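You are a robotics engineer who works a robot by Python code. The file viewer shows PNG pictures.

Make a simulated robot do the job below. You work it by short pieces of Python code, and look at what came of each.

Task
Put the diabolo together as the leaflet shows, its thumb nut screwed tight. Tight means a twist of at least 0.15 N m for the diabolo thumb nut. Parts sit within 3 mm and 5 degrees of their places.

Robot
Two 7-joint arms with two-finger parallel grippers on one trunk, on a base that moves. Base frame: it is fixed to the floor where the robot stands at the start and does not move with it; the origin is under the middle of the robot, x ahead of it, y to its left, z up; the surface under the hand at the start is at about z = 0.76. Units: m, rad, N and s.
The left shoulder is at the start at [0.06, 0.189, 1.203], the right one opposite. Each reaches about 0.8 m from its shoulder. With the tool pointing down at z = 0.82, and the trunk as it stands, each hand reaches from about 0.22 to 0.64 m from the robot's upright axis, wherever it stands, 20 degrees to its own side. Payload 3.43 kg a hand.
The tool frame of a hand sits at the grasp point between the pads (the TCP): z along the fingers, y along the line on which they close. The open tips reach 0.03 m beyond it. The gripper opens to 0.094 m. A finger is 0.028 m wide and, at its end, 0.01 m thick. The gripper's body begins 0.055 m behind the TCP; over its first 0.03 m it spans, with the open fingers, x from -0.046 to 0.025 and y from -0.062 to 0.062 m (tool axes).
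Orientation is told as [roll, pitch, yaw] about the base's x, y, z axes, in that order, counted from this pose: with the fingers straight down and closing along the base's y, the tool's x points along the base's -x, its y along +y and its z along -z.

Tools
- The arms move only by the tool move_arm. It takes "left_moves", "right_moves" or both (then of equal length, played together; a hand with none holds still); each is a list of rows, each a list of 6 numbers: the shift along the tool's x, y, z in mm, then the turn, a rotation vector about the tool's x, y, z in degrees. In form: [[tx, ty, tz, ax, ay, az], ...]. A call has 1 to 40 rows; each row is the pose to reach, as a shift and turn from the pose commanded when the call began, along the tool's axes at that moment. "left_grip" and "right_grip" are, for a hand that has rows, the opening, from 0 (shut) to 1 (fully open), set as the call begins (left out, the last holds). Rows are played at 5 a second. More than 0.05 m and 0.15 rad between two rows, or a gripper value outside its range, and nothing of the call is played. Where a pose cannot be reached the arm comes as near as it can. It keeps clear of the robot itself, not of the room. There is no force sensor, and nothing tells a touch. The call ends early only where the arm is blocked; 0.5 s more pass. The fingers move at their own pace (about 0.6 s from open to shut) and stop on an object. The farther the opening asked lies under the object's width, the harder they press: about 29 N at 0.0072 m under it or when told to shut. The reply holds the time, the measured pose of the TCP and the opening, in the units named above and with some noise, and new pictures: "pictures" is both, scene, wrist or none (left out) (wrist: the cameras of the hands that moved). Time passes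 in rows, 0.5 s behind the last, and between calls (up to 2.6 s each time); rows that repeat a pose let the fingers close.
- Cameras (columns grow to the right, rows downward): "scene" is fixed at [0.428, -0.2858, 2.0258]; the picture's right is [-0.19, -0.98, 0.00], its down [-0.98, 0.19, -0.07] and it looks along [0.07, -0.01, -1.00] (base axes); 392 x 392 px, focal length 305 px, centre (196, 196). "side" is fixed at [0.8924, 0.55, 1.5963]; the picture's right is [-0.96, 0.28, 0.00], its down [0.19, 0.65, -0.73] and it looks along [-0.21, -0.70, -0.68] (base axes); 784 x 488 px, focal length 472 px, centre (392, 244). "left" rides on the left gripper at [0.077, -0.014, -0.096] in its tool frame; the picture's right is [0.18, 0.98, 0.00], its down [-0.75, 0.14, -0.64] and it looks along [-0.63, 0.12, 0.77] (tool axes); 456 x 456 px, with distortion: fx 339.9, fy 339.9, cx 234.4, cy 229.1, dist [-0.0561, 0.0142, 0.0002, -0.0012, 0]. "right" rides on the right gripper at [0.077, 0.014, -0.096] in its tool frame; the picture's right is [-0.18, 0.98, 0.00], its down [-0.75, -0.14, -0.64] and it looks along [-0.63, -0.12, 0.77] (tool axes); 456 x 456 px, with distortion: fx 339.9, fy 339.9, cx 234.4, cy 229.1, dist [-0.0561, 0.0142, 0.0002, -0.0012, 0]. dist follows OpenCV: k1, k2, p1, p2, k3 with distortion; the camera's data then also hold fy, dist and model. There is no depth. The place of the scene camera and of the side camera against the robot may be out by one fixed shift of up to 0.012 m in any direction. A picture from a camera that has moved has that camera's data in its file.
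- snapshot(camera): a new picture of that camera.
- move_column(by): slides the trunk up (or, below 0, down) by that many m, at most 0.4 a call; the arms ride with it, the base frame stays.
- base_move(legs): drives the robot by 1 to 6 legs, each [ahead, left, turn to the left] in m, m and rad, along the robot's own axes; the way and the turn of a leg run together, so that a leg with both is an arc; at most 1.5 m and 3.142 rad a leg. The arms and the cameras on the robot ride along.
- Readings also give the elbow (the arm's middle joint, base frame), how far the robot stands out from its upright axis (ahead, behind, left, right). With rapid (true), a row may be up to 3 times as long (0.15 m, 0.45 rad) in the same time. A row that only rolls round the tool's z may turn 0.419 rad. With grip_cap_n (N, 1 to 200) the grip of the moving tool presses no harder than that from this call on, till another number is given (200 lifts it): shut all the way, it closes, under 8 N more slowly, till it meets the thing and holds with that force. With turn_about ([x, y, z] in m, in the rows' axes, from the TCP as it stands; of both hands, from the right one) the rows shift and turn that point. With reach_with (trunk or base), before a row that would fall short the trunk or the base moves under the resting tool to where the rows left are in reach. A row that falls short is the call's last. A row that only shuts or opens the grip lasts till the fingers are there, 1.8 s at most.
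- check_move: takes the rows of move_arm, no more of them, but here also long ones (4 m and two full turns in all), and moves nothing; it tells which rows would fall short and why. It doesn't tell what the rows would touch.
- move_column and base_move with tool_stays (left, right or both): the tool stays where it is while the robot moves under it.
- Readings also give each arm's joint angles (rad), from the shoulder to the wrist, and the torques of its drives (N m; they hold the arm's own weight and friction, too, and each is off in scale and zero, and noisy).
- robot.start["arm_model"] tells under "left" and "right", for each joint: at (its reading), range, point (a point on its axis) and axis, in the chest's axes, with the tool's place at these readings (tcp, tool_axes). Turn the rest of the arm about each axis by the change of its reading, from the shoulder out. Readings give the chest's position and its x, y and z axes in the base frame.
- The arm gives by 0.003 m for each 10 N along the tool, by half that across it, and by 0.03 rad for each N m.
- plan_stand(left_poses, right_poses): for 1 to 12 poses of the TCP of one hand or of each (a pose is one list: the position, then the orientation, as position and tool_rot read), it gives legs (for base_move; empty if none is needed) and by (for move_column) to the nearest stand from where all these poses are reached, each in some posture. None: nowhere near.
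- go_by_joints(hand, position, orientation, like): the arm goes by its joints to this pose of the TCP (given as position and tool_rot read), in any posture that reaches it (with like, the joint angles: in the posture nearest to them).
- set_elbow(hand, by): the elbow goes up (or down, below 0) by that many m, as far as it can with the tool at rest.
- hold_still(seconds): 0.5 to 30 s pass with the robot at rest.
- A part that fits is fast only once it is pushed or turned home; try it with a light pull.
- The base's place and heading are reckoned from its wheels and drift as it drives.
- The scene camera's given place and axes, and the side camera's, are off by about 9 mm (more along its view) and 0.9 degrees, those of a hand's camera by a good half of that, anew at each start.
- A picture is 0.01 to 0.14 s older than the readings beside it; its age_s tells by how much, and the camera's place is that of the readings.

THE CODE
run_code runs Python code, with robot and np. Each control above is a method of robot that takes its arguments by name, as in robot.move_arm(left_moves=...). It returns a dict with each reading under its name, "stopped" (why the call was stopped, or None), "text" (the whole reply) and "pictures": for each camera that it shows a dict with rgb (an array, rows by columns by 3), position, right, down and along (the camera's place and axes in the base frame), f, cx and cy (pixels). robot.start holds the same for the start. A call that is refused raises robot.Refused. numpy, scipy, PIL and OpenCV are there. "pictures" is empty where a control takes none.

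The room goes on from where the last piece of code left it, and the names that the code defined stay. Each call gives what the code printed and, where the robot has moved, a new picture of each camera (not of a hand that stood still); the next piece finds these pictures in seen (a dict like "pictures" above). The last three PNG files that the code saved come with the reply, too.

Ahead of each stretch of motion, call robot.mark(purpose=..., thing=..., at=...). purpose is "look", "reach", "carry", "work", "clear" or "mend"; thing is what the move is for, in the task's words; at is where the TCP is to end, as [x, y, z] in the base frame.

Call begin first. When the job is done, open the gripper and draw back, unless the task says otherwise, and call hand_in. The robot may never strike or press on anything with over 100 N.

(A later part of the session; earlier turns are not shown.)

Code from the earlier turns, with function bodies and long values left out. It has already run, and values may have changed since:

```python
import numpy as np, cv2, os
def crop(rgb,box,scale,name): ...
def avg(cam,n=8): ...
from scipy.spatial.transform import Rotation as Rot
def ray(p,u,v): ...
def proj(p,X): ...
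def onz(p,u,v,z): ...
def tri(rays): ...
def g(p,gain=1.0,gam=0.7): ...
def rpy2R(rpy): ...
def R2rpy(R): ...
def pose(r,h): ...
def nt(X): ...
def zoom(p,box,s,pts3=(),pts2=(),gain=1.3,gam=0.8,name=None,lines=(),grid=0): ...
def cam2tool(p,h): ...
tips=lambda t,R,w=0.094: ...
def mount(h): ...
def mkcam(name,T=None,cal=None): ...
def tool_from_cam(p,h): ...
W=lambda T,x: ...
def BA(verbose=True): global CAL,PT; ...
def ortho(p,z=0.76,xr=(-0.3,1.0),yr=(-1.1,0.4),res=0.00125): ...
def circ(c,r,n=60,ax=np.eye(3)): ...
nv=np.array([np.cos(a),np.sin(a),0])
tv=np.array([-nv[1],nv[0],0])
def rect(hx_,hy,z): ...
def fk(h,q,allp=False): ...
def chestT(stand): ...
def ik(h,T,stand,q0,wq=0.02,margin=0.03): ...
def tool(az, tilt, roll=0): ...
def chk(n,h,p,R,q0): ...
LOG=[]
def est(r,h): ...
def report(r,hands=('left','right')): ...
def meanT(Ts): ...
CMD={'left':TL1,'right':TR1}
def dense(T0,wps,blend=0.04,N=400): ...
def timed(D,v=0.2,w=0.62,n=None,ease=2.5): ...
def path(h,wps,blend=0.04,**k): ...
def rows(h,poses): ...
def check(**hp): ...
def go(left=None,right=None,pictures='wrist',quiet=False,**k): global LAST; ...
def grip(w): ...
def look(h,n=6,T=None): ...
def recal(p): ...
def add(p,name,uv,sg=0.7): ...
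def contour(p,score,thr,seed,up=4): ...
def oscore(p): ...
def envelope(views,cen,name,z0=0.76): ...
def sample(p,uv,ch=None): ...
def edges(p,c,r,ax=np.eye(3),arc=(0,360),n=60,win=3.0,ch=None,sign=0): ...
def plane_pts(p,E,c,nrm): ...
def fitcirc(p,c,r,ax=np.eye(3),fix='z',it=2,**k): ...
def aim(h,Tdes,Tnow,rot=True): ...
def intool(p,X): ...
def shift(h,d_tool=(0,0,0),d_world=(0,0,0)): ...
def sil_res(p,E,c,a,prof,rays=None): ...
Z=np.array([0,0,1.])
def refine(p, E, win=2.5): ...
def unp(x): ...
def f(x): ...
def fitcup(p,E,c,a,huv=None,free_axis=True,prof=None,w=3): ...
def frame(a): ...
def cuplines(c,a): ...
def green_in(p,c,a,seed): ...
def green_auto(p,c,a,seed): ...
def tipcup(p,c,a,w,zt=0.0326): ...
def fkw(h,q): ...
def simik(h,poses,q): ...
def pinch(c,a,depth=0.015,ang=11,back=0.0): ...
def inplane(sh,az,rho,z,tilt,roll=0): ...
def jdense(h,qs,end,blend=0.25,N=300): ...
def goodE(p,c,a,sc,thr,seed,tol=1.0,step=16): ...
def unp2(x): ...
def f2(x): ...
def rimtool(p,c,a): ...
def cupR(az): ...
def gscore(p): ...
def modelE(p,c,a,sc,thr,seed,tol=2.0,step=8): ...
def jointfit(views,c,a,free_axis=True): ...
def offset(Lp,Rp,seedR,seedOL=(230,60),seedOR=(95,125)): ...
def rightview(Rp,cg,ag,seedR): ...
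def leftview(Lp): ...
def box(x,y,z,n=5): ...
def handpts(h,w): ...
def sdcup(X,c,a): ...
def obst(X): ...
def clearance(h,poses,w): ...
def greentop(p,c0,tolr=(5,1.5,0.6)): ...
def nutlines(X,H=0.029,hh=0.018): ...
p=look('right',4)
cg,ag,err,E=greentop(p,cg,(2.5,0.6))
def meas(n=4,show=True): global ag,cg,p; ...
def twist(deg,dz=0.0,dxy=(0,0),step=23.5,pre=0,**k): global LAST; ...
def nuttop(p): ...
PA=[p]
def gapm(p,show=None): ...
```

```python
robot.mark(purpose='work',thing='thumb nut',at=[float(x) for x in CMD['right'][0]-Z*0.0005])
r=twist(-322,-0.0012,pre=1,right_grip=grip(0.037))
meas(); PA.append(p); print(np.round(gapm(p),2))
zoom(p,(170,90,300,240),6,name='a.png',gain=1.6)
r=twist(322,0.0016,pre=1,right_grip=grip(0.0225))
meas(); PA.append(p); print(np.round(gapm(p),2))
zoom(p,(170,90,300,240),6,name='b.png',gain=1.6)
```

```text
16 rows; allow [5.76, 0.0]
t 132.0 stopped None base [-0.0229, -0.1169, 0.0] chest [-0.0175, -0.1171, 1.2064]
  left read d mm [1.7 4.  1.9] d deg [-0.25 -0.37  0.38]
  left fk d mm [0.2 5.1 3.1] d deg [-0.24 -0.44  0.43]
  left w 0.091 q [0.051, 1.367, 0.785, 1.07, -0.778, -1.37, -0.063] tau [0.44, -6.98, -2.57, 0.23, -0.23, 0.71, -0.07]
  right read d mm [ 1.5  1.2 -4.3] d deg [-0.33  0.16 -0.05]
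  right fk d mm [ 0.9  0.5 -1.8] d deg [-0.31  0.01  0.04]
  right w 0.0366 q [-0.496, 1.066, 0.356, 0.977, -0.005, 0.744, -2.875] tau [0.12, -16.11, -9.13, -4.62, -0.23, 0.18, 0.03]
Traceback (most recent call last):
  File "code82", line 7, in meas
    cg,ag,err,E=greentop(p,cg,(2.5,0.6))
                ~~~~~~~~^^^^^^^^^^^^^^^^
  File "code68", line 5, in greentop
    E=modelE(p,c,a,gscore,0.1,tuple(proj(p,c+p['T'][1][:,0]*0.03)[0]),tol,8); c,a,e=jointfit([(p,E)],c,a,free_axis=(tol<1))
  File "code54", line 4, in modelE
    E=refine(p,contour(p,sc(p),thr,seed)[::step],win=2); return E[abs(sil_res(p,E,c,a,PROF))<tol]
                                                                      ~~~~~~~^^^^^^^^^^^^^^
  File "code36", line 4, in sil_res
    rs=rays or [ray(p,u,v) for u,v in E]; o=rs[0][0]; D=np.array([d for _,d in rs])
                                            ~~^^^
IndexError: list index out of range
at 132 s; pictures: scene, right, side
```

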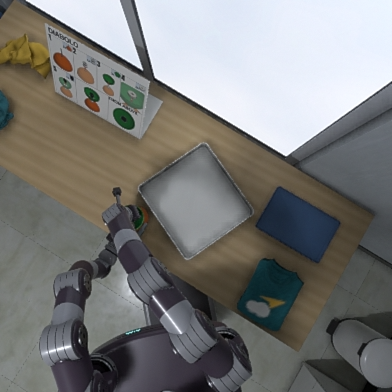

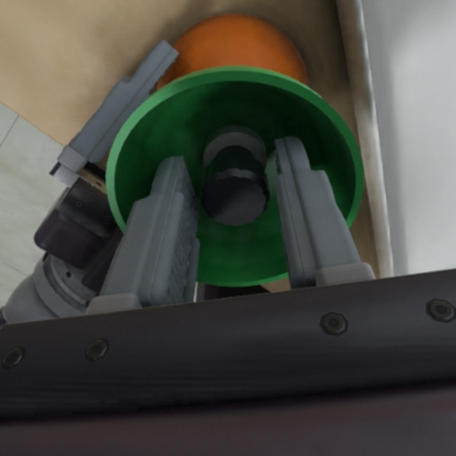

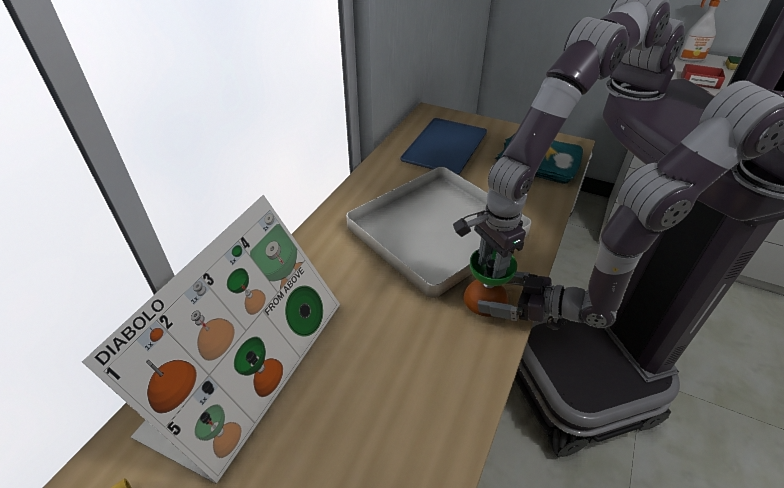

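```python
def greentop(p,c0,tolr=(5,1.5,0.6)):
    c,a=c0.copy(),-Z.copy()
    for tol in tolr:
        best=None
        for off in ((0.03,0),(0.044,0),(-0.03,0),(0,0.035),(0,-0.035),(0.03,0.03),(0.03,-0.03)):
            try:
                E=modelE(p,c,a,gscore,0.1,tuple(proj(p,c+p['T'][1][:,0]*off[0]+p['T'][1][:,1]*off[1])[0]),tol,8)
                if best is None or len(E)>len(best): best=E
            except Exception as e: pass
        E=best; c,a,e=jointfit([(p,E)],c,a,free_axis=(tol<1))
    return c,a,e,E
meas(); PA.append(p); print(np.round(gapm(p),2))
zoom(p,(170,90,300,240),6,name='a.png',gain=1.6)
```

```text
cg [ 0.4892 -0.0637  0.8796] ag [ 0.005  0.002 -1.   ] err 0.056 rim in tool [-1.08  0.2  11.06] tip [-0.91  0.08 32.66]
[ 8.8  15.1   6.3   0.55]
at 132 s; pictures: a.png
```

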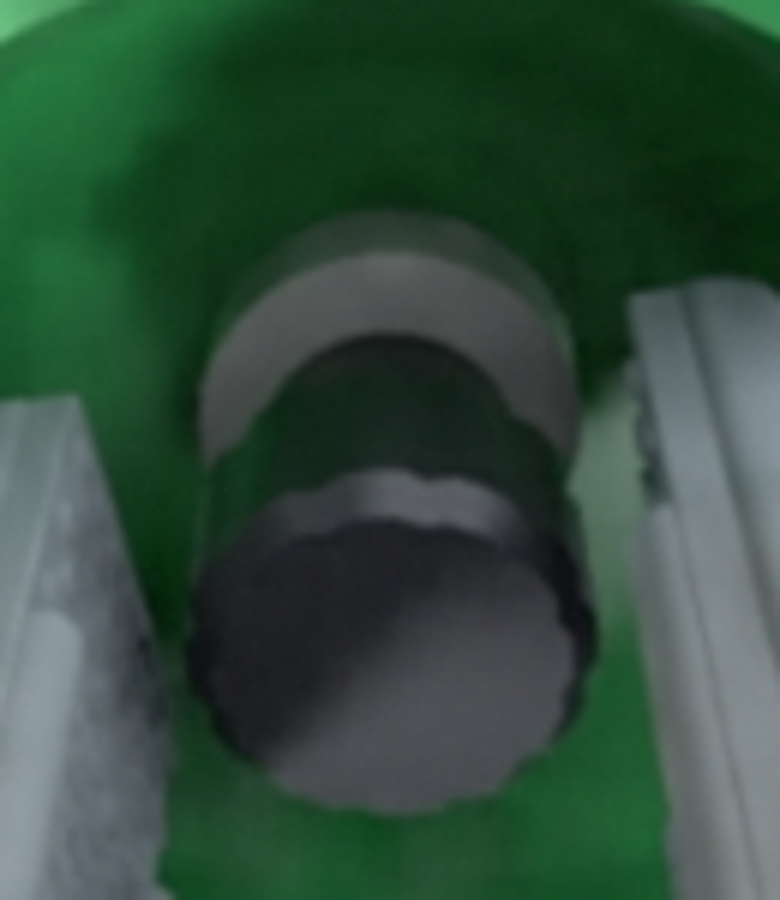

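```python
robot.mark(purpose='work',thing='thumb nut',at=[float(x) for x in CMD['right'][0]-Z*0.0016])
r=twist(322,0.0014,dxy=(-0.0003,0),pre=1,right_grip=grip(0.0225))
meas(); PA.append(p); print(np.round(gapm(p),2))
zoom(p,(170,90,300,240),6,name='b.png',gain=1.6)
```

```text
16 rows; allow [0.175, -5.76]
t 135.9 stopped None base [-0.0229, -0.1169, 0.0] chest [-0.0173, -0.1172, 1.2065]
  left read d mm [2.  3.8 1.9] d deg [-0.27 -0.42  0.44]
  left fk d mm [0.6 5.  3. ] d deg [-0.32 -0.42  0.45]
  left w 0.0909 q [0.051, 1.368, 0.785, 1.068, -0.778, -1.37, -0.061] tau [0.36, -6.55, -2.03, 0.52, -0.21, 0.76, -0.1]
  right read d mm [-0.1  1.1 -3.6] d deg [ 0.17 -0.06 -0.29]
  right fk d mm [-0.1  0.6 -1.8] d deg [ 0.09 -0.16 -0.2 ]
  right w 0.0268 q [-0.496, 1.058, 0.367, 0.984, 0.002, 0.728, 2.744] tau [0.16, -15.51, -7.68, -3.49, -0.17, 0.29, 0.04]
cg [ 0.4883 -0.0635  0.8788] ag [ 0.003  0.004 -1.   ] err 0.049 rim in tool [-0.28 -0.17 10.65] tip [-0.24 -0.16 32.25]
[ 9.1  14.95  5.85  0.54]
at 136 s; pictures: scene, right, side, b.png
```

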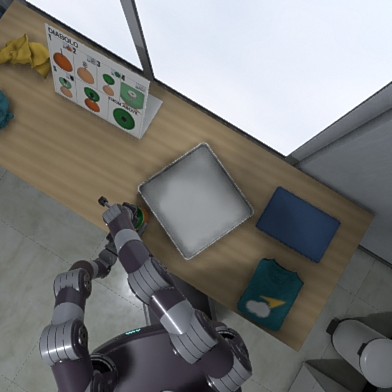

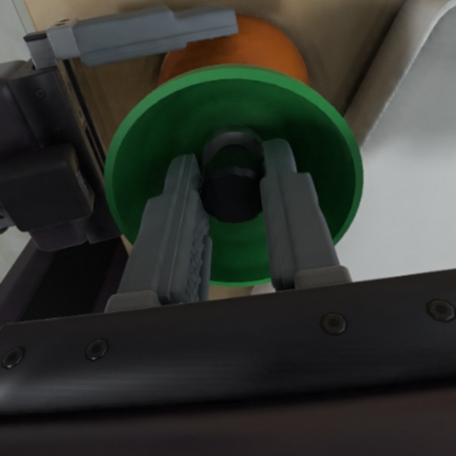

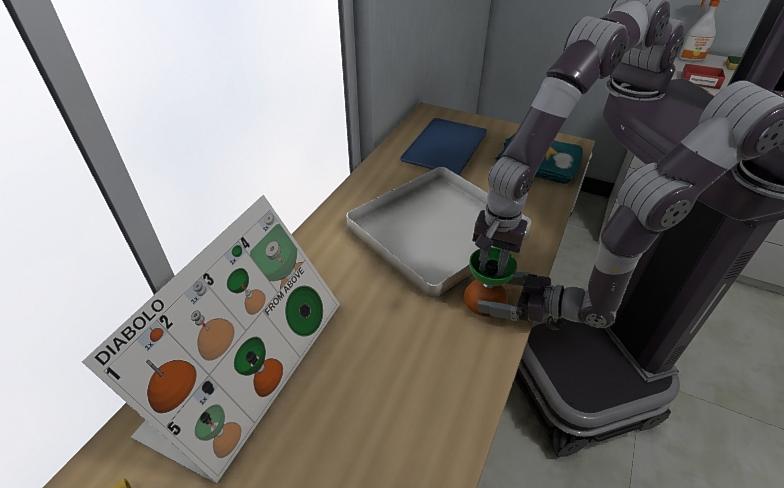

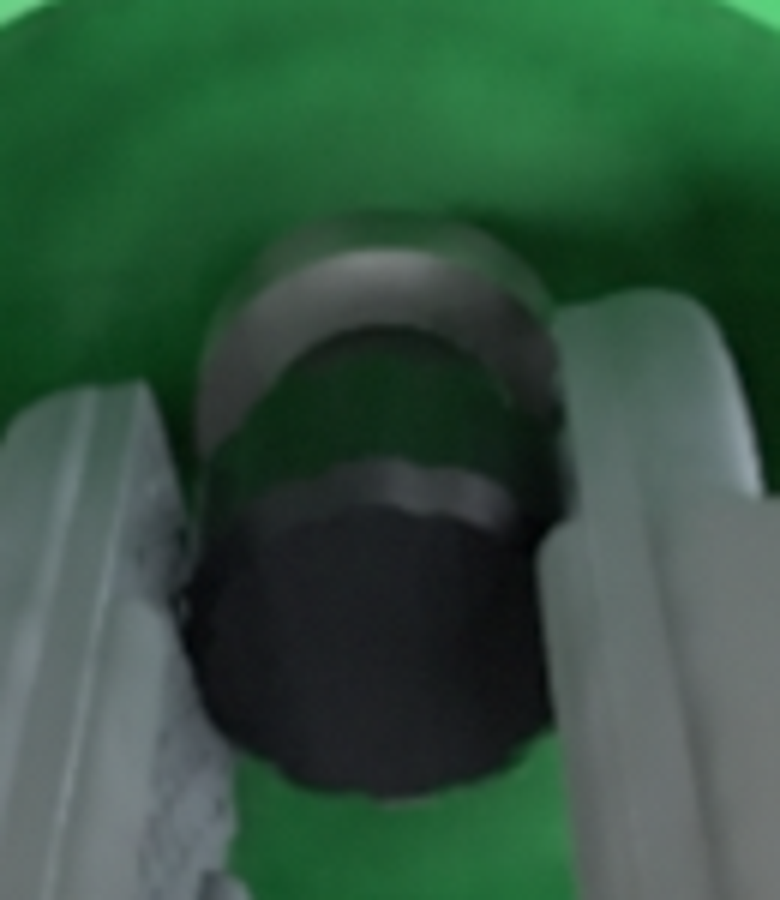

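```python
robot.mark(purpose='work',thing='thumb nut',at=[float(x) for x in CMD['right'][0]-Z*0.0005])
r=twist(-322,-0.001,pre=1,right_grip=grip(0.037))
meas(); PA.append(p); print(np.round(gapm(p),2))
zoom(p,(170,90,300,240),6,name='a.png',gain=1.6)
tot=0
for i,(a_,dz_) in enumerate(((140,0.0007),(92,0.0003),(90,0.0003))):
    r=twist(a_,dz_,pre=1 if i==0 else 0,right_grip=grip(0.0225)); tot+=a_
    if r['stopped'] or abs(r['right_joint torques'][6]-0.03)>0.13: break
print('turned',tot)
meas(); PA.append(p); print(np.round(gapm(p),2))
zoom(p,(170,90,300,240),6,name='b.png',gain=1.6)
```

```text
16 rows; allow [5.76, 0.0]
t 139.7 stopped None base [-0.0229, -0.1169, 0.0] chest [-0.0173, -0.1172, 1.2064]
  left read d mm [2.  3.8 1.9] d deg [-0.23 -0.38  0.44]
  left fk d mm [1.  5.1 3.3] d deg [-0.31 -0.47  0.46]
  left w 0.0909 q [0.051, 1.367, 0.785, 1.068, -0.778, -1.37, -0.061] tau [0.29, -5.99, -2.11, 0.38, -0.17, 0.78, -0.02]
  right read d mm [ 0.2 -1.  -2.1] d deg [-0.37  0.09  0.07]
  right fk d mm [-1.1 -0.6 -1.9] d deg [-0.43  0.08  0.07]
  right w 0.0366 q [-0.497, 1.056, 0.367, 0.984, -0.007, 0.738, -2.873] tau [-0.06, -17.03, -8.66, -4.07, -0.23, 0.08, 0.04]
cg [ 0.4882 -0.0646  0.8791] ag [ 0.001  0.001 -1.   ] err 0.047 rim in tool [ 0.3   0.08 12.2 ] tip [ 0.4  -0.07 33.8 ]
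[ 9.2  14.95  5.75  0.54]
8 rows; allow [3.316, -2.443]
t 142.0 stopped None base [-0.0229, -0.1169, 0.0] chest [-0.0176, -0.1175, 1.2065]
  left read d mm [2.  3.9 1.9] d deg [-0.23 -0.38  0.44]
  left fk d mm [0.6 4.5 3.4] d deg [-0.31 -0.48  0.34]
  left w 0.0909 q [0.051, 1.368, 0.784, 1.068, -0.78, -1.37, -0.061] tau [-0.25, -7.14, -1.87, 0.5, -0.23, 0.67, -0.13]
  right read d mm [ 0.6 -0.7 -1.9] d deg [ 0.03  0.05 -0.32]
  right fk d mm [-0.2  0.2 -1.3] d deg [-0.12  0.1  -0.2 ]
  right w 0.0265 q [-0.496, 1.061, 0.365, 0.977, 0.0, 0.74, -0.431] tau [-0.75, -16.39, -8.59, -4.03, 0.03, -0.19, 0.01]
5 rows; allow [1.745, -4.189]
t 143.3 stopped None base [-0.0229, -0.1169, 0.0] chest [-0.0186, -0.1163, 1.2056]
  left read d mm [2.  3.9 2. ] d deg [-0.23 -0.38  0.44]
  left fk d mm [0.6 6.1 2.7] d deg [-0.3  -0.47  0.47]
  left w 0.0909 q [0.051, 1.368, 0.784, 1.066, -0.778, -1.368, -0.059] tau [-0.1, -6.51, -2.29, 0.57, -0.73, 0.68, -0.07]
  right read d mm [ 2.2 -1.1 -3.3] d deg [ 0.16  0.02 -0.34]
  right fk d mm [-0.3  0.3 -1.8] d deg [ 0.13  0.01 -0.32]
  right w 0.0265 q [-0.492, 1.059, 0.367, 0.979, 0.005, 0.735, 1.169] tau [0.08, -15.1, -8.63, -4.64, -0.12, -0.56, 0.08]
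5 rows; allow [0.175, -5.76]
t 144.8 stopped None base [-0.0229, -0.1169, 0.0] chest [-0.0179, -0.1168, 1.2064]
  left read d mm [2.  3.9 2. ] d deg [-0.21 -0.4   0.55]
  left fk d mm [-0.5  4.6  3. ] d deg [-0.32 -0.36  0.34]
  left w 0.0909 q [0.049, 1.367, 0.785, 1.07, -0.778, -1.37, -0.061] tau [0.46, -6.69, -1.9, 0.56, -0.21, 0.73, -0.09]
  right read d mm [ 1.8 -1.1 -3.2] d deg [-0.04 -0.04 -0.23]
  right fk d mm [-2.   0.1 -1.6] d deg [-0.14  0.11 -0.11]
  right w 0.0265 q [-0.496, 1.056, 0.37, 0.984, 0.0, 0.733, 2.744] tau [0.05, -15.1, -7.41, -3.28, -0.12, 0.42, 0.03]
turned 322
cg [ 0.4884 -0.0635  0.8785] ag [-0.001  0.    -1.   ] err 0.047 rim in tool [ 0.75 -0.16 10.98] tip [ 0.78 -0.19 32.58]
[ 9.45 14.9   5.45  0.54]
at 145 s; pictures: scene, side, a.png, b.png
```

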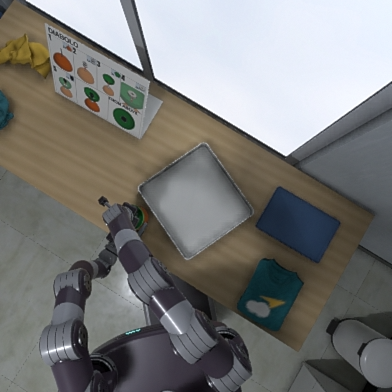

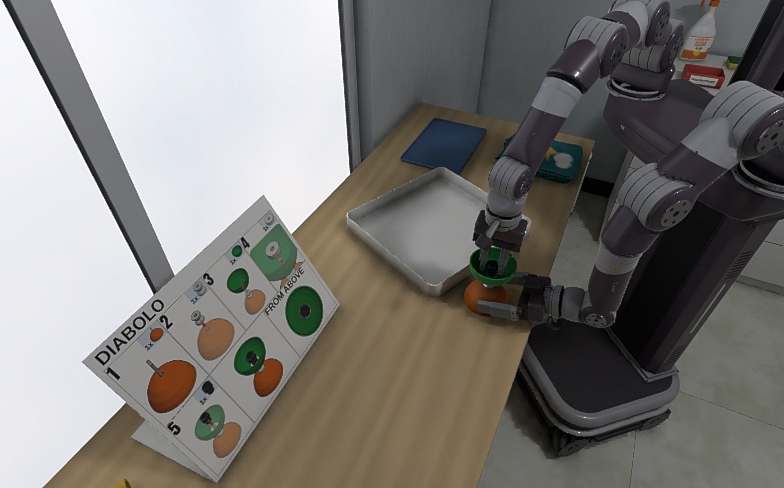

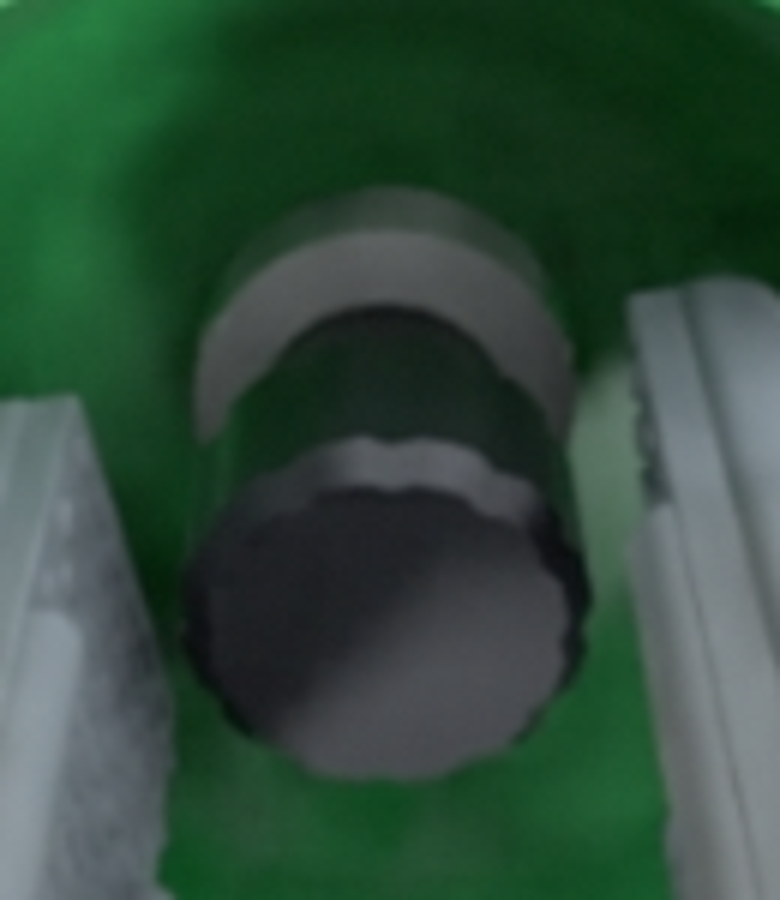

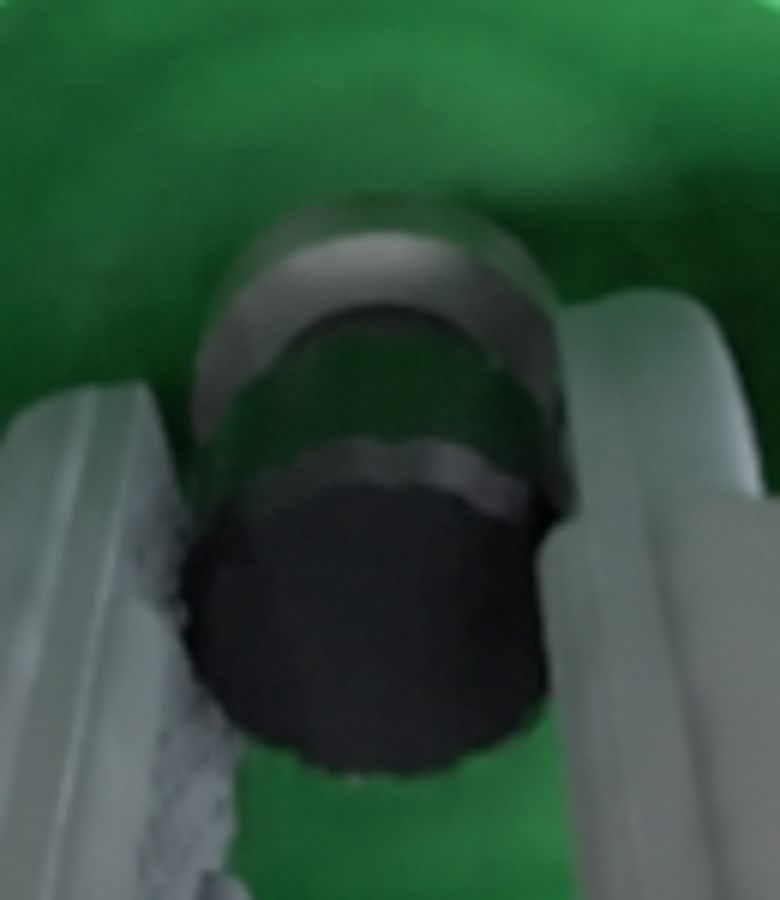

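```python
robot.mark(purpose='work',thing='thumb nut',at=[float(x) for x in CMD['right'][0]-Z*0.0005])
r=twist(-322,-0.0004,pre=1,right_grip=grip(0.037))
meas(); PA.append(p); print(np.round(gapm(p),2))
zoom(p,(170,90,300,240),6,name='a.png',gain=1.6)
tot=0
for i,(a_,dz_) in enumerate(((92,0.0005),(92,0.0003),(69,0.0002),(69,0.0002))):
    r=twist(a_,dz_,pre=1 if i==0 else 0,right_grip=grip(0.0225)); tot+=a_
    if r['stopped'] or abs(r['right_joint torques'][6]-0.03)>0.12: break
print('turned',tot)
meas(); PA.append(p); print(np.round(gapm(p),2))
zoom(p,(170,90,300,240),6,name='b.png',gain=1.6)
```

```text
16 rows; allow [5.76, 0.0]
t 148.7 stopped None base [-0.0229, -0.1169, 0.0] chest [-0.0179, -0.1169, 1.2063]
  left read d mm [2.  3.9 2. ] d deg [-0.21 -0.4   0.55]
  left fk d mm [-0.2  5.3  2.9] d deg [-0.31 -0.36  0.46]
  left w 0.0909 q [0.051, 1.367, 0.785, 1.07, -0.778, -1.37, -0.061] tau [0.19, -6.77, -2.28, 0.23, -0.41, 0.73, -0.03]
  right read d mm [-0.7 -0.1 -4. ] d deg [-0.01  0.06  0.07]
  right fk d mm [-1.5  0.3 -3. ] d deg [-0.08  0.01  0.23]
  right w 0.0364 q [-0.496, 1.059, 0.37, 0.981, 0.0, 0.731, -2.882] tau [-0.14, -17.11, -8.85, -4.24, -0.12, 0.08, 0.02]
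cg [ 0.4878 -0.0647  0.8786] ag [ 0.002  0.002 -1.   ] err 0.044 rim in tool [-0.34  0.44 10.24] tip [-0.27  0.4  31.84]
[ 9.65 15.1   5.45  0.55]
6 rows; allow [4.189, -1.745]
t 150.6 stopped None base [-0.0229, -0.1169, 0.0] chest [-0.0175, -0.1171, 1.2063]
  left read d mm [1.8 4.1 2. ] d deg [-0.19 -0.35  0.32]
  left fk d mm [0.9 5.2 3.6] d deg [-0.22 -0.53  0.42]
  left w 0.0909 q [0.051, 1.365, 0.785, 1.07, -0.778, -1.37, -0.063] tau [-0.27, -6.39, -2.32, 0.35, -0.45, 0.69, -0.05]
  right read d mm [-0.1 -0.6 -3.1] d deg [ 0.16  0.09 -0.13]
  right fk d mm [-1.7  0.1 -2.3] d deg [-0.01  0.06 -0.1 ]
  right w 0.027 q [-0.496, 1.056, 0.372, 0.983, 0.002, 0.73, -1.272] tau [-1.04, -18.0, -10.09, -4.8, 0.21, 0.22, 0.07]
5 rows; allow [2.618, -3.316]
t 151.9 stopped None base [-0.023, -0.1169, 0.0] chest [-0.0201, -0.1163, 1.2065]
  left read d mm [1.8 4.1 2. ] d deg [-0.19 -0.35  0.32]
  left fk d mm [-1.9  5.8  3.2] d deg [-0.23 -0.42  0.34]
  left w 0.0909 q [0.051, 1.368, 0.784, 1.068, -0.78, -1.368, -0.061] tau [0.19, -6.8, -2.27, 0.39, -0.66, 0.65, -0.08]
  right read d mm [-0.8 -0.2 -3.5] d deg [-0.01  0.06 -0.04]
  right fk d mm [-3.4  1.  -1.8] d deg [-0.05 -0.07 -0.09]
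  right w 0.027 q [-0.496, 1.059, 0.37, 0.981, 0.0, 0.73, 0.335] tau [0.1, -15.95, -9.12, -5.12, -0.02, -0.41, 0.17]
turned 184
cg [ 0.4866 -0.0628  0.8789] ag [-0.002 -0.    -1.   ] err 0.035 rim in tool [0.27 0.08 9.77] tip [ 0.31  0.08 31.37]
[ 9.4  14.75  5.35  0.54]
at 152 s; pictures: scene, right, side, a.png, b.png
```

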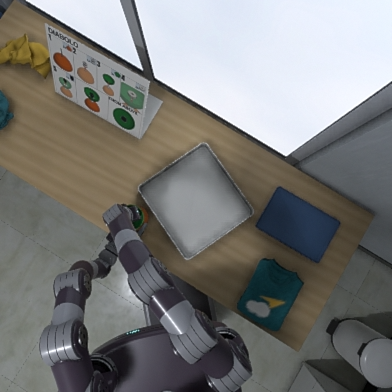

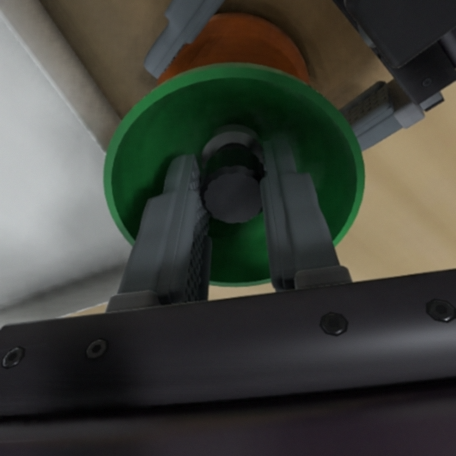

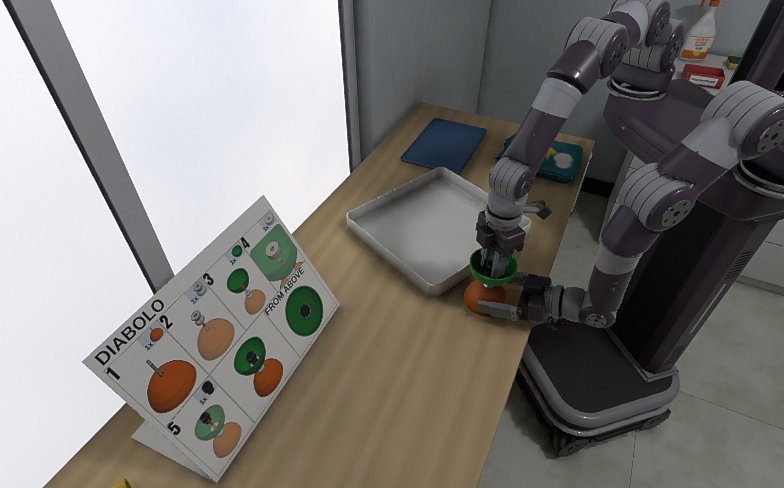

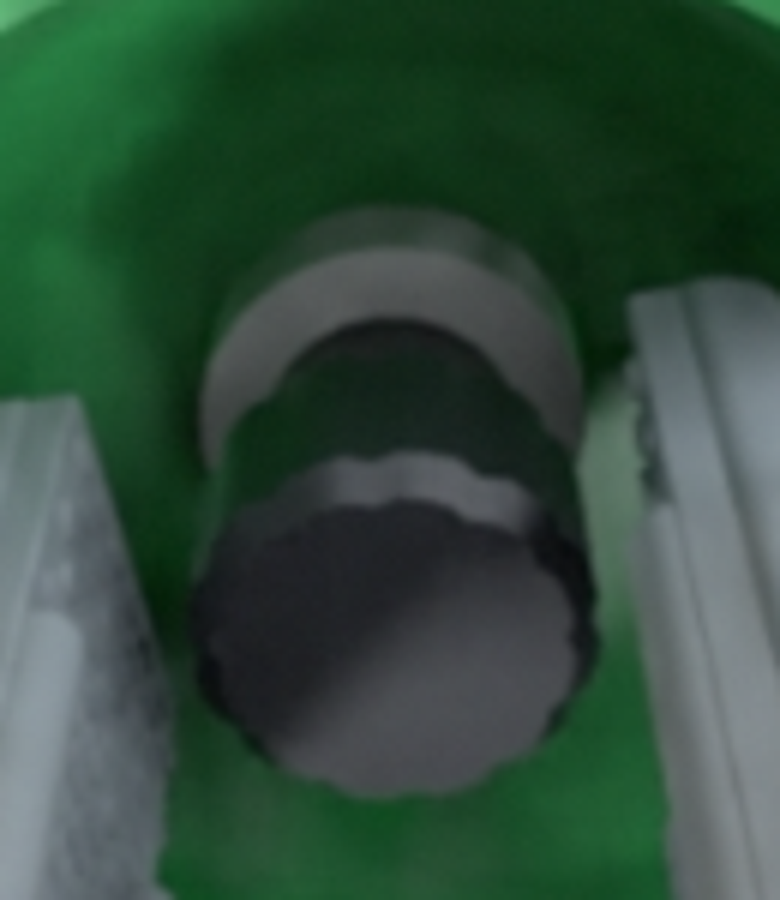

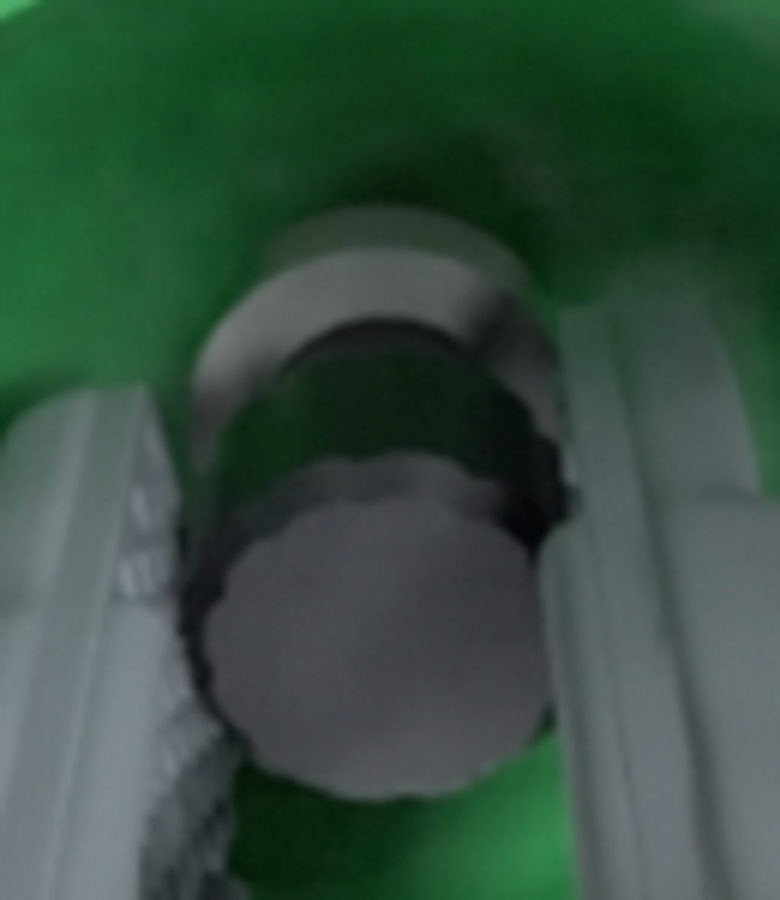

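```python
s=robot.snapshot(camera='right'); print([k for k in s]); print(s['text'][:1500])
print([ (round(r['time'],1), r['right_joint torques'][6]) for r in LOG[-30:]])
```

```text
['stopped', 'text', 'taken', 'pictures']
taken
[(83.1, -0.01), (83.7, 0.01), (88.8, -0.01), (90.1, -0.02), (91.7, -0.01), (93.3, 0.05), (97.8, 0.04), (99.3, 0.05), (99.8, 0.07), (100.4, 0.01), (105.2, 0.01), (106.5, 0.0), (107.3, -0.03), (107.9, 0.08), (108.4, 0.03), (108.9, -0.01), (112.3, 0.08), (116.3, 0.02), (120.2, -0.01), (124.3, 0.06), (128.1, -0.02), (132.0, 0.03), (135.9, 0.04), (139.7, 0.04), (142.0, 0.01), (143.3, 0.08), (144.8, 0.03), (148.7, 0.02), (150.6, 0.07), (151.9, 0.17)]
at 152 s; pictures: none, as the robot has not moved
```

```python
robot.mark(purpose='work',thing='thumb nut',at=[float(x) for x in CMD['right'][0]])
PB=[p]; PLb=[look('left',4)]
r=twist(15,0.0,right_grip=grip(0.0225))
meas(); PB.append(p); PLb.append(look('left',4)); print(np.round(gapm(p),2))
zoom(p,(170,90,300,240),6,name='b.png',gain=1.6)
```

```text
2 rows; allow [2.269, -3.491]
t 152.7 stopped None base [-0.0229, -0.1169, 0.0] chest [-0.0199, -0.1163, 1.2064]
  left read d mm [1.8 4.1 2. ] d deg [-0.19 -0.35  0.32]
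  left fk d mm [-1.4  5.8  3.4] d deg [-0.24 -0.46  0.34]
  left w 0.0909 q [0.051, 1.367, 0.784, 1.068, -0.78, -1.368, -0.061] tau [0.29, -6.36, -2.09, 0.12, -0.52, 0.69, -0.09]
  right read d mm [-0.8 -0.1 -3.5] d deg [ 0.   -0.    0.01]
  right fk d mm [-3.4  0.9 -2. ] d deg [-0.08 -0.01  0.13]
  right w 0.027 q [-0.496, 1.059, 0.37, 0.981, 0.0, 0.731, 0.593] tau [-0.01, -17.16, -10.02, -5.36, 0.02, -0.35, 0.2]
cg [ 0.487  -0.0633  0.8786] ag [-0.002  0.001 -1.   ] err 0.037 rim in tool [0.22 0.04 9.79] tip [ 0.26  0.04 31.39]
[ 9.45 14.7   5.25  0.54]
at 153 s; pictures: scene, right, side, b.png
```

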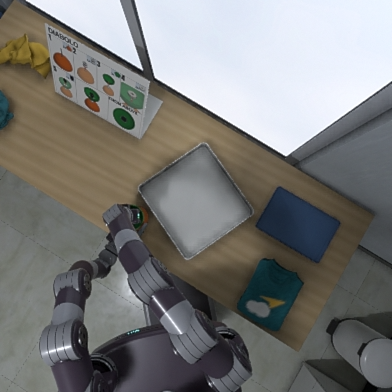

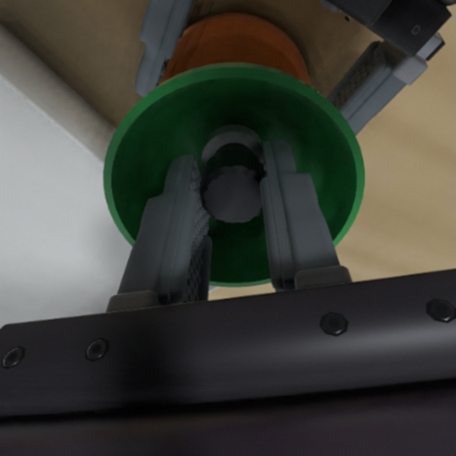

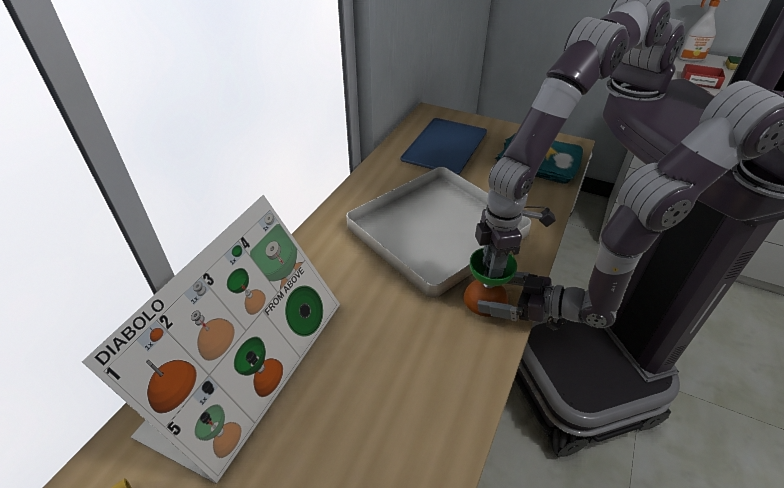

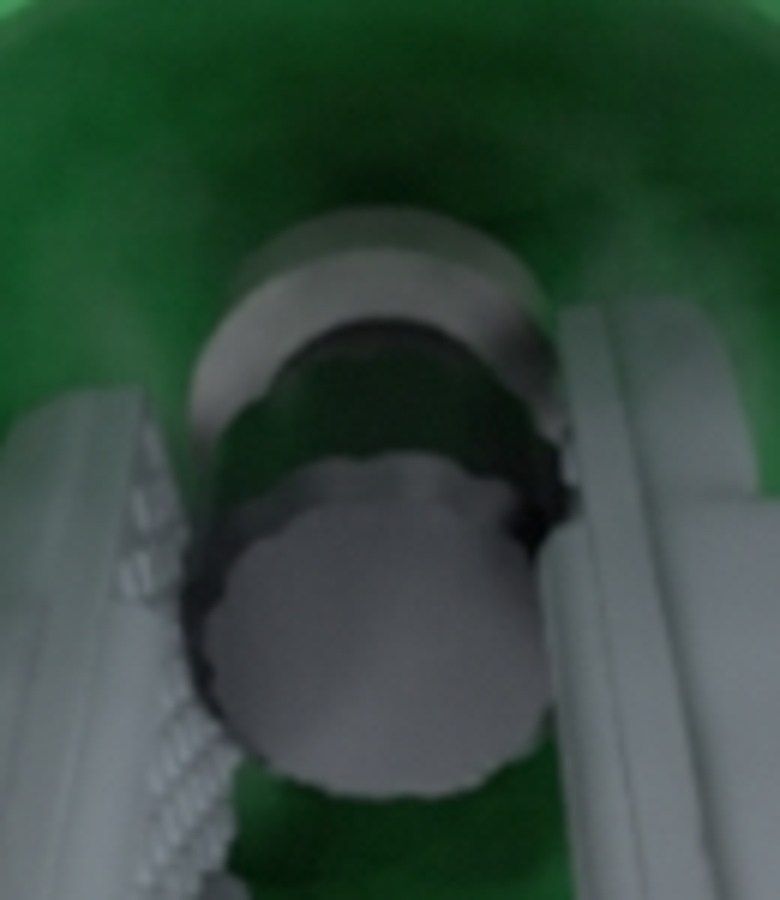

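```python
r=twist(30,0.0,right_grip=grip(0.019))
meas(); PB.append(p); PLb.append(look('left',4)); print(np.round(gapm(p),2))
zoom(p,(170,90,300,240),6,name='b.png',gain=1.6)
zoom(PLb[-1],(0,0,456,456),2,name='a.png',gain=1.2)
```

```text
3 rows; allow [1.745, -4.014]
t 153.6 stopped None base [-0.0229, -0.1168, 0.0] chest [-0.0184, -0.1164, 1.2062]
  left read d mm [2.3 5.8 1.7] d deg [-0.18 -0.36 -0.03]
  left fk d mm [-0.7  5.2  3.1] d deg [-0.34 -0.39 -0.09]
  left w 0.0909 q [0.054, 1.368, 0.782, 1.068, -0.791, -1.367, -0.059] tau [0.14, -6.6, -2.26, 0.96, -0.18, 0.71, 0.01]
  right read d mm [-0.3 -0.1 -3.5] d deg [-0.09  0.07  0.67]
  right fk d mm [-1.5  1.3 -1.9] d deg [ 0.03 -0.06  0.82]
  right w 0.0264 q [-0.496, 1.059, 0.37, 0.979, 0.002, 0.731, 1.103] tau [1.07, -16.82, -9.87, -5.14, 0.01, -0.04, 0.45]
cg [ 0.4873 -0.0632  0.8789] ag [ 0.003 -0.004 -1.   ] err 0.039 rim in tool [ 0.36 -0.08  9.9 ] tip [ 0.27 -0.09 31.5 ]
[ 9.4  14.5   5.1   0.54]
at 154 s; pictures: scene, right, side, b.png, a.png
```

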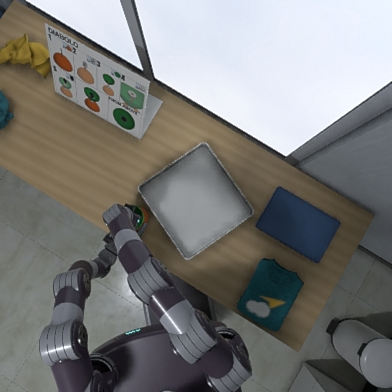

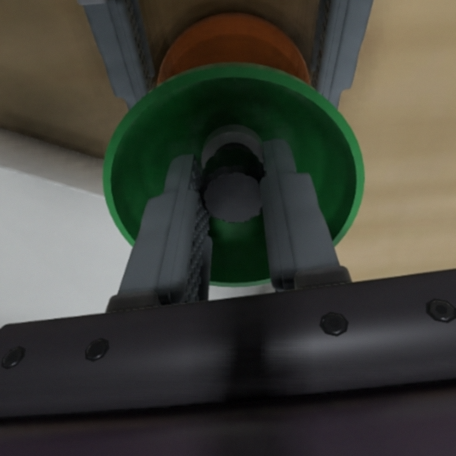

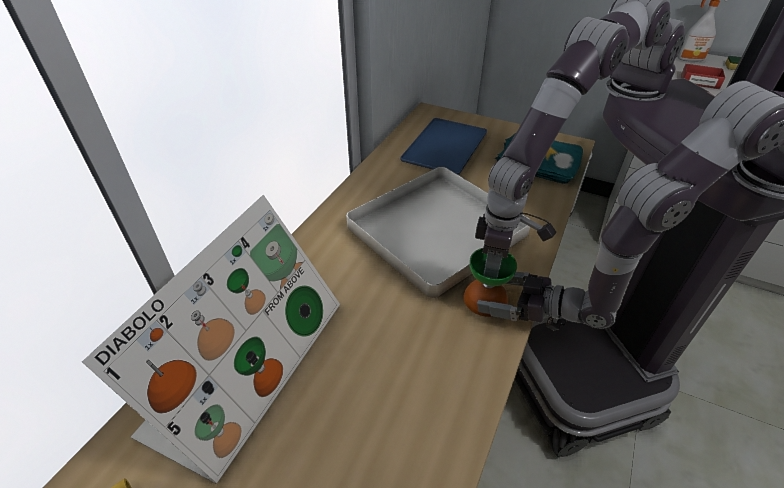

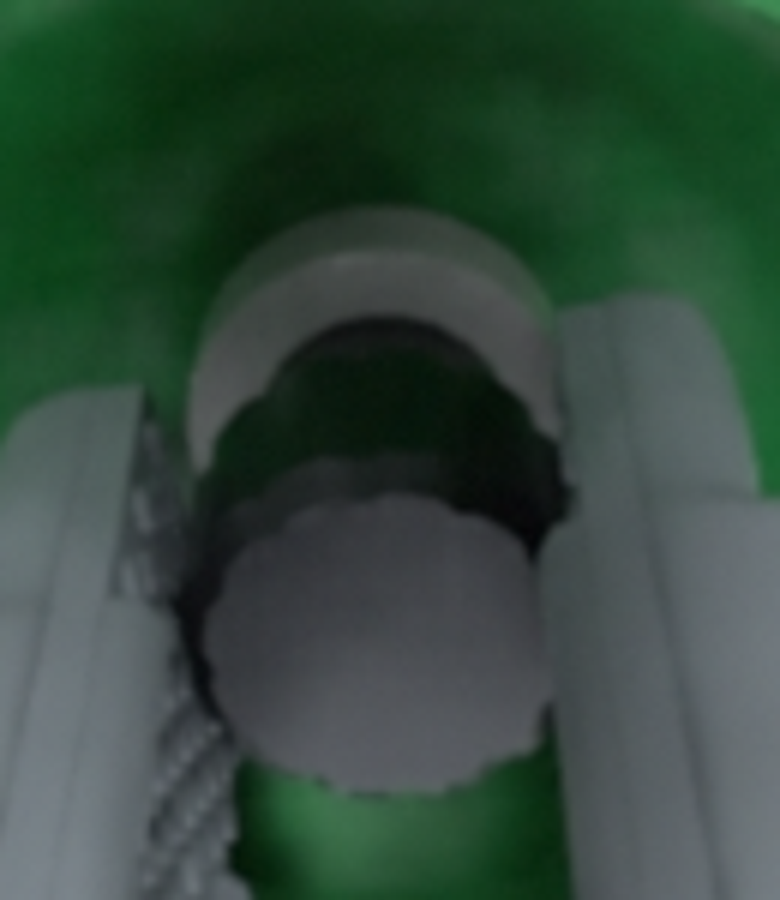

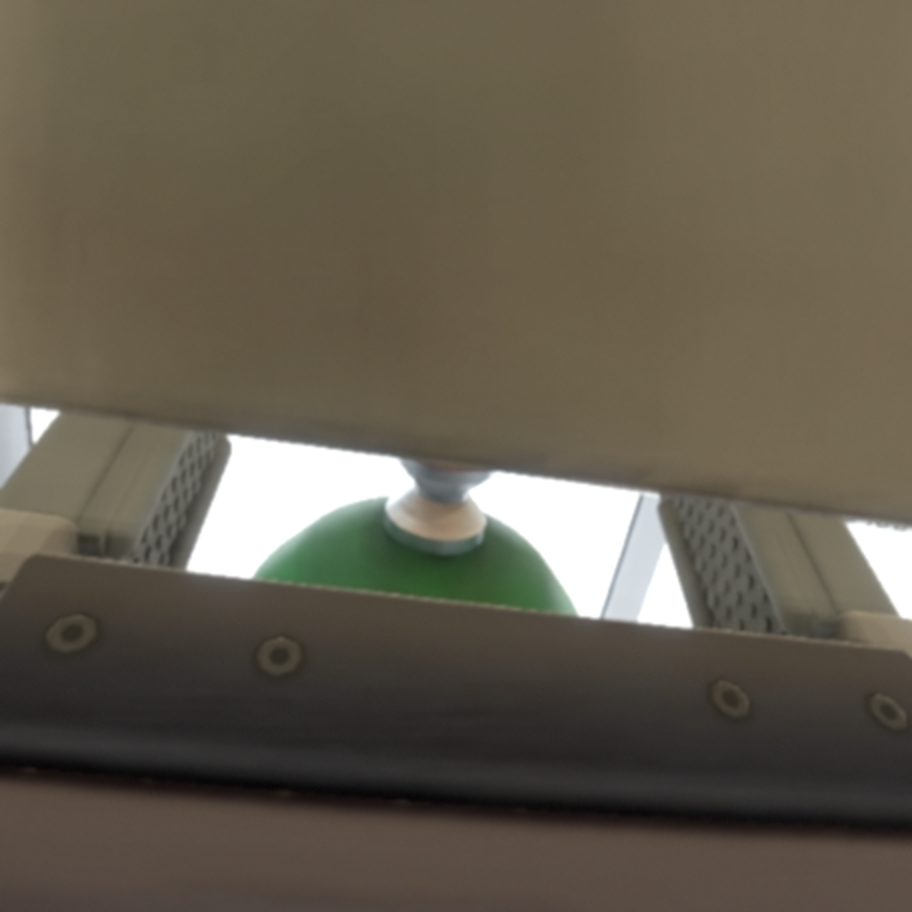

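```python
prev=None
for r_ in LOG:
    if 'cmd' in r_ and 'left' in r_['cmd'] and r_['time']>55:
        t,R=pose(r_,'left'); d=(t-r_['cmd']['left'][0])*1000
        key=(tuple(np.round(r_['cmd']['left'][0],4)),round(r_['left_gripper_width'],3),tuple(np.round(d/1.0)))
        if key!=prev: print(round(r_['time'],1),np.round(r_['cmd']['left'][0],4),'d nv,tv,z',np.round([d@nv,d@tv,d[2]],1),r_['left_gripper_width'],r_['left_joint torques'])
        prev=key
print(nv,tv)
```

```text
56.6 [ 0.3518 -0.1788  0.9576] d nv,tv,z [-1.2 -0.3 -1.3] 0.0322 [0.41, -9.09, -5.31, -0.94, 0.12, -0.79, -0.1]
57.3 [ 0.3528 -0.1788  0.9576] d nv,tv,z [-2.   1.1 -1.9] 0.0057 [0.94, -9.47, -4.66, -0.75, 0.06, -0.8, 0.1]
59.1 [ 0.3528 -0.1788  0.9576] d nv,tv,z [-1.9  1.  -2.1] 0.0051 [0.74, -9.55, -5.36, -1.03, -0.03, -0.97, -0.09]
63.5 [ 0.4392 -0.0464  0.9333] d nv,tv,z [-2.7  0.9 -2.1] 0.0051 [1.06, -8.83, -7.62, -2.94, -0.11, -0.1, -0.13]
64.5 [ 0.4404 -0.0486  0.9223] d nv,tv,z [-1.9  1.4  0.3] 0.0051 [0.48, -9.26, -7.58, -2.8, -0.12, -0.24, -0.08]
66.0 [ 0.4407 -0.049   0.9083] d nv,tv,z [-0.6  2.3 -1.9] 0.0051 [1.1, -9.31, -7.31, -2.86, -0.01, -0.14, -0.07]
67.3 [ 0.44   -0.0486  0.891 ] d nv,tv,z [-0.6  0.7 -1.4] 0.0051 [0.41, -9.5, -6.73, -2.3, -0.19, -0.1, -0.06]
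69.1 [ 0.4311 -0.046   0.9299] d nv,tv,z [-2.2  1.6 -1.5] 0.0242 [0.73, -8.26, -7.19, -2.84, -0.13, -0.08, -0.07]
73.3 [ 0.4377 -0.0132  0.8131] d nv,tv,z [-3.1  1.5  0.1] 0.0937 [-0.33, -9.18, -4.0, -0.28, -0.28, -0.75, -0.11]
75.4 [ 0.4687 -0.0517  0.7972] d nv,tv,z [-2.3  3.2 -1.4] 0.0937 [-0.07, -9.32, -3.92, -0.87, -0.23, -0.73, 0.01]
76.2 [ 0.4687 -0.0517  0.7947] d nv,tv,z [-2.4  3.   1.3] 0.0913 [-0.11, -6.89, -2.98, -0.35, -0.34, 0.58, -0.06]
88.8 [ 0.4687 -0.0517  0.7947] d nv,tv,z [-2.1  3.1  1.2] 0.0913 [1.71, -7.24, -2.92, -0.03, 0.34, 0.77, -0.06]
97.8 [ 0.4687 -0.0517  0.7947] d nv,tv,z [-2.3  3.1  1.3] 0.0913 [-0.36, -7.06, -2.71, 0.08, -0.35, 0.64, -0.09]
105.2 [ 0.4687 -0.0517  0.7947] d nv,tv,z [-1.9  3.2  1.3] 0.091 [1.96, -6.97, -2.73, 0.25, 0.34, 0.76, -0.14]
112.3 [ 0.4687 -0.0517  0.7947] d nv,tv,z [-1.2  3.9  1.9] 0.091 [-0.11, -6.66, -2.5, 0.45, -0.38, 0.57, -0.12]
153.6 [ 0.4687 -0.0517  0.7947] d nv,tv,z [-2.3  5.8  1.7] 0.0909 [0.14, -6.6, -2.26, 0.96, -0.18, 0.71, 0.01]
[ 0.7349 -0.6782  0.    ] [0.6782 0.7349 0.    ]
at 154 s; pictures: none, as the robot has not moved
```

```python
T1=shift('right',d_world=(0,0,0.07))
ps=[CMD['right']]+path('right',[T1],v=0.12)
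robot.mark(purpose='clear',thing='thumb nut',at=[float(x) for x in T1[0]])
r=go(right=ps,right_grip=grip(0.040),pictures='none')
report(r,('left',))
meas(); print(np.round(gapm(p),2))
zoom(p,(120,0,350,230),4,name='b.png',gain=1.4)
tl,Rl=CMD['left']
wl=[(tl+tv*0.0025+Z*0.012,Rl),(tl+tv*0.0025+Z*0.014-nv*0.085,Rl),(tl+tv*0.0025+Z*0.05-nv*0.13,Rl)]
pl=[(tl+tv*0.002+Z*0.003,Rl)]+path('left',wl,blend=0.012,v=0.12)[1:]
print(len(pl)); clearance('left',pl,0.094)
print([np.round([(t-tl)@nv*1000,(t-tl)@tv*1000,(t-tl)[2]*1000],1).tolist() for t,R in pl])
```

```text
{"right joints allow a turn about the tool's z of": [1.745, -4.014]}
7 rows
t 155.6 stopped None base [-0.0229, -0.1169, 0.0] chest [-0.0184, -0.1166, 1.2062]
  right read d mm [ 0.2  0.  -4. ] d deg [-0.07  0.19  0.22]
  right fk d mm [-0.6  0.2 -1.6] d deg [-0.12  0.05  0.16]
  right w 0.0407 q [-0.494, 0.897, 0.353, 1.065, 0.0, 0.827, 1.114] tau [0.14, -15.65, -9.46, -4.84, -0.16, 0.21, -0.01]
t 155.6 stopped None base [-0.0229, -0.1169, 0.0] chest [-0.0184, -0.1166, 1.2062]
  left read d mm [2.  5.7 1.7] d deg [-0.35 -0.5   0.21]
  left fk d mm [-0.1  5.   3.5] d deg [-0.33 -0.54  0.22]
  left w 0.0909 q [0.051, 1.367, 0.784, 1.068, -0.782, -1.37, -0.061] tau [0.35, -6.9, -2.03, 0.4, -0.15, 0.75, -0.07]
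cg [ 0.4876 -0.0637  0.8792] ag [ 0.001 -0.001 -1.   ] err 0.068 rim in tool [ 1.16 -0.5  79.69] tip [  1.11  -0.45 101.29]
[ 9.6  14.7   5.1   0.36]
9
fingers {'table': (16, 0), 'orange': (0, 0), 'green': (27, 1), 'tray': (42, 0)}
body {'table': (25, 0), 'orange': (36, 0), 'green': (16, 0), 'tray': (119, 0)}
cam {'table': (11, 0), 'orange': (73, 0), 'green': (108, 0), 'tray': (179, 0)}
[[-0.0, 2.0, 3.0], [-8.7, 2.5, 12.2], [-30.9, 2.5, 12.7], [-54.2, 2.5, 13.3], [-77.5, 2.5, 14.1], [-98.1, 2.5, 24.5], [-115.4, 2.5, 38.3], [-126.4, 2.5, 47.1], [-130.0, 2.5, 50.0]]
at 156 s; pictures: scene, right, side, b.png
```

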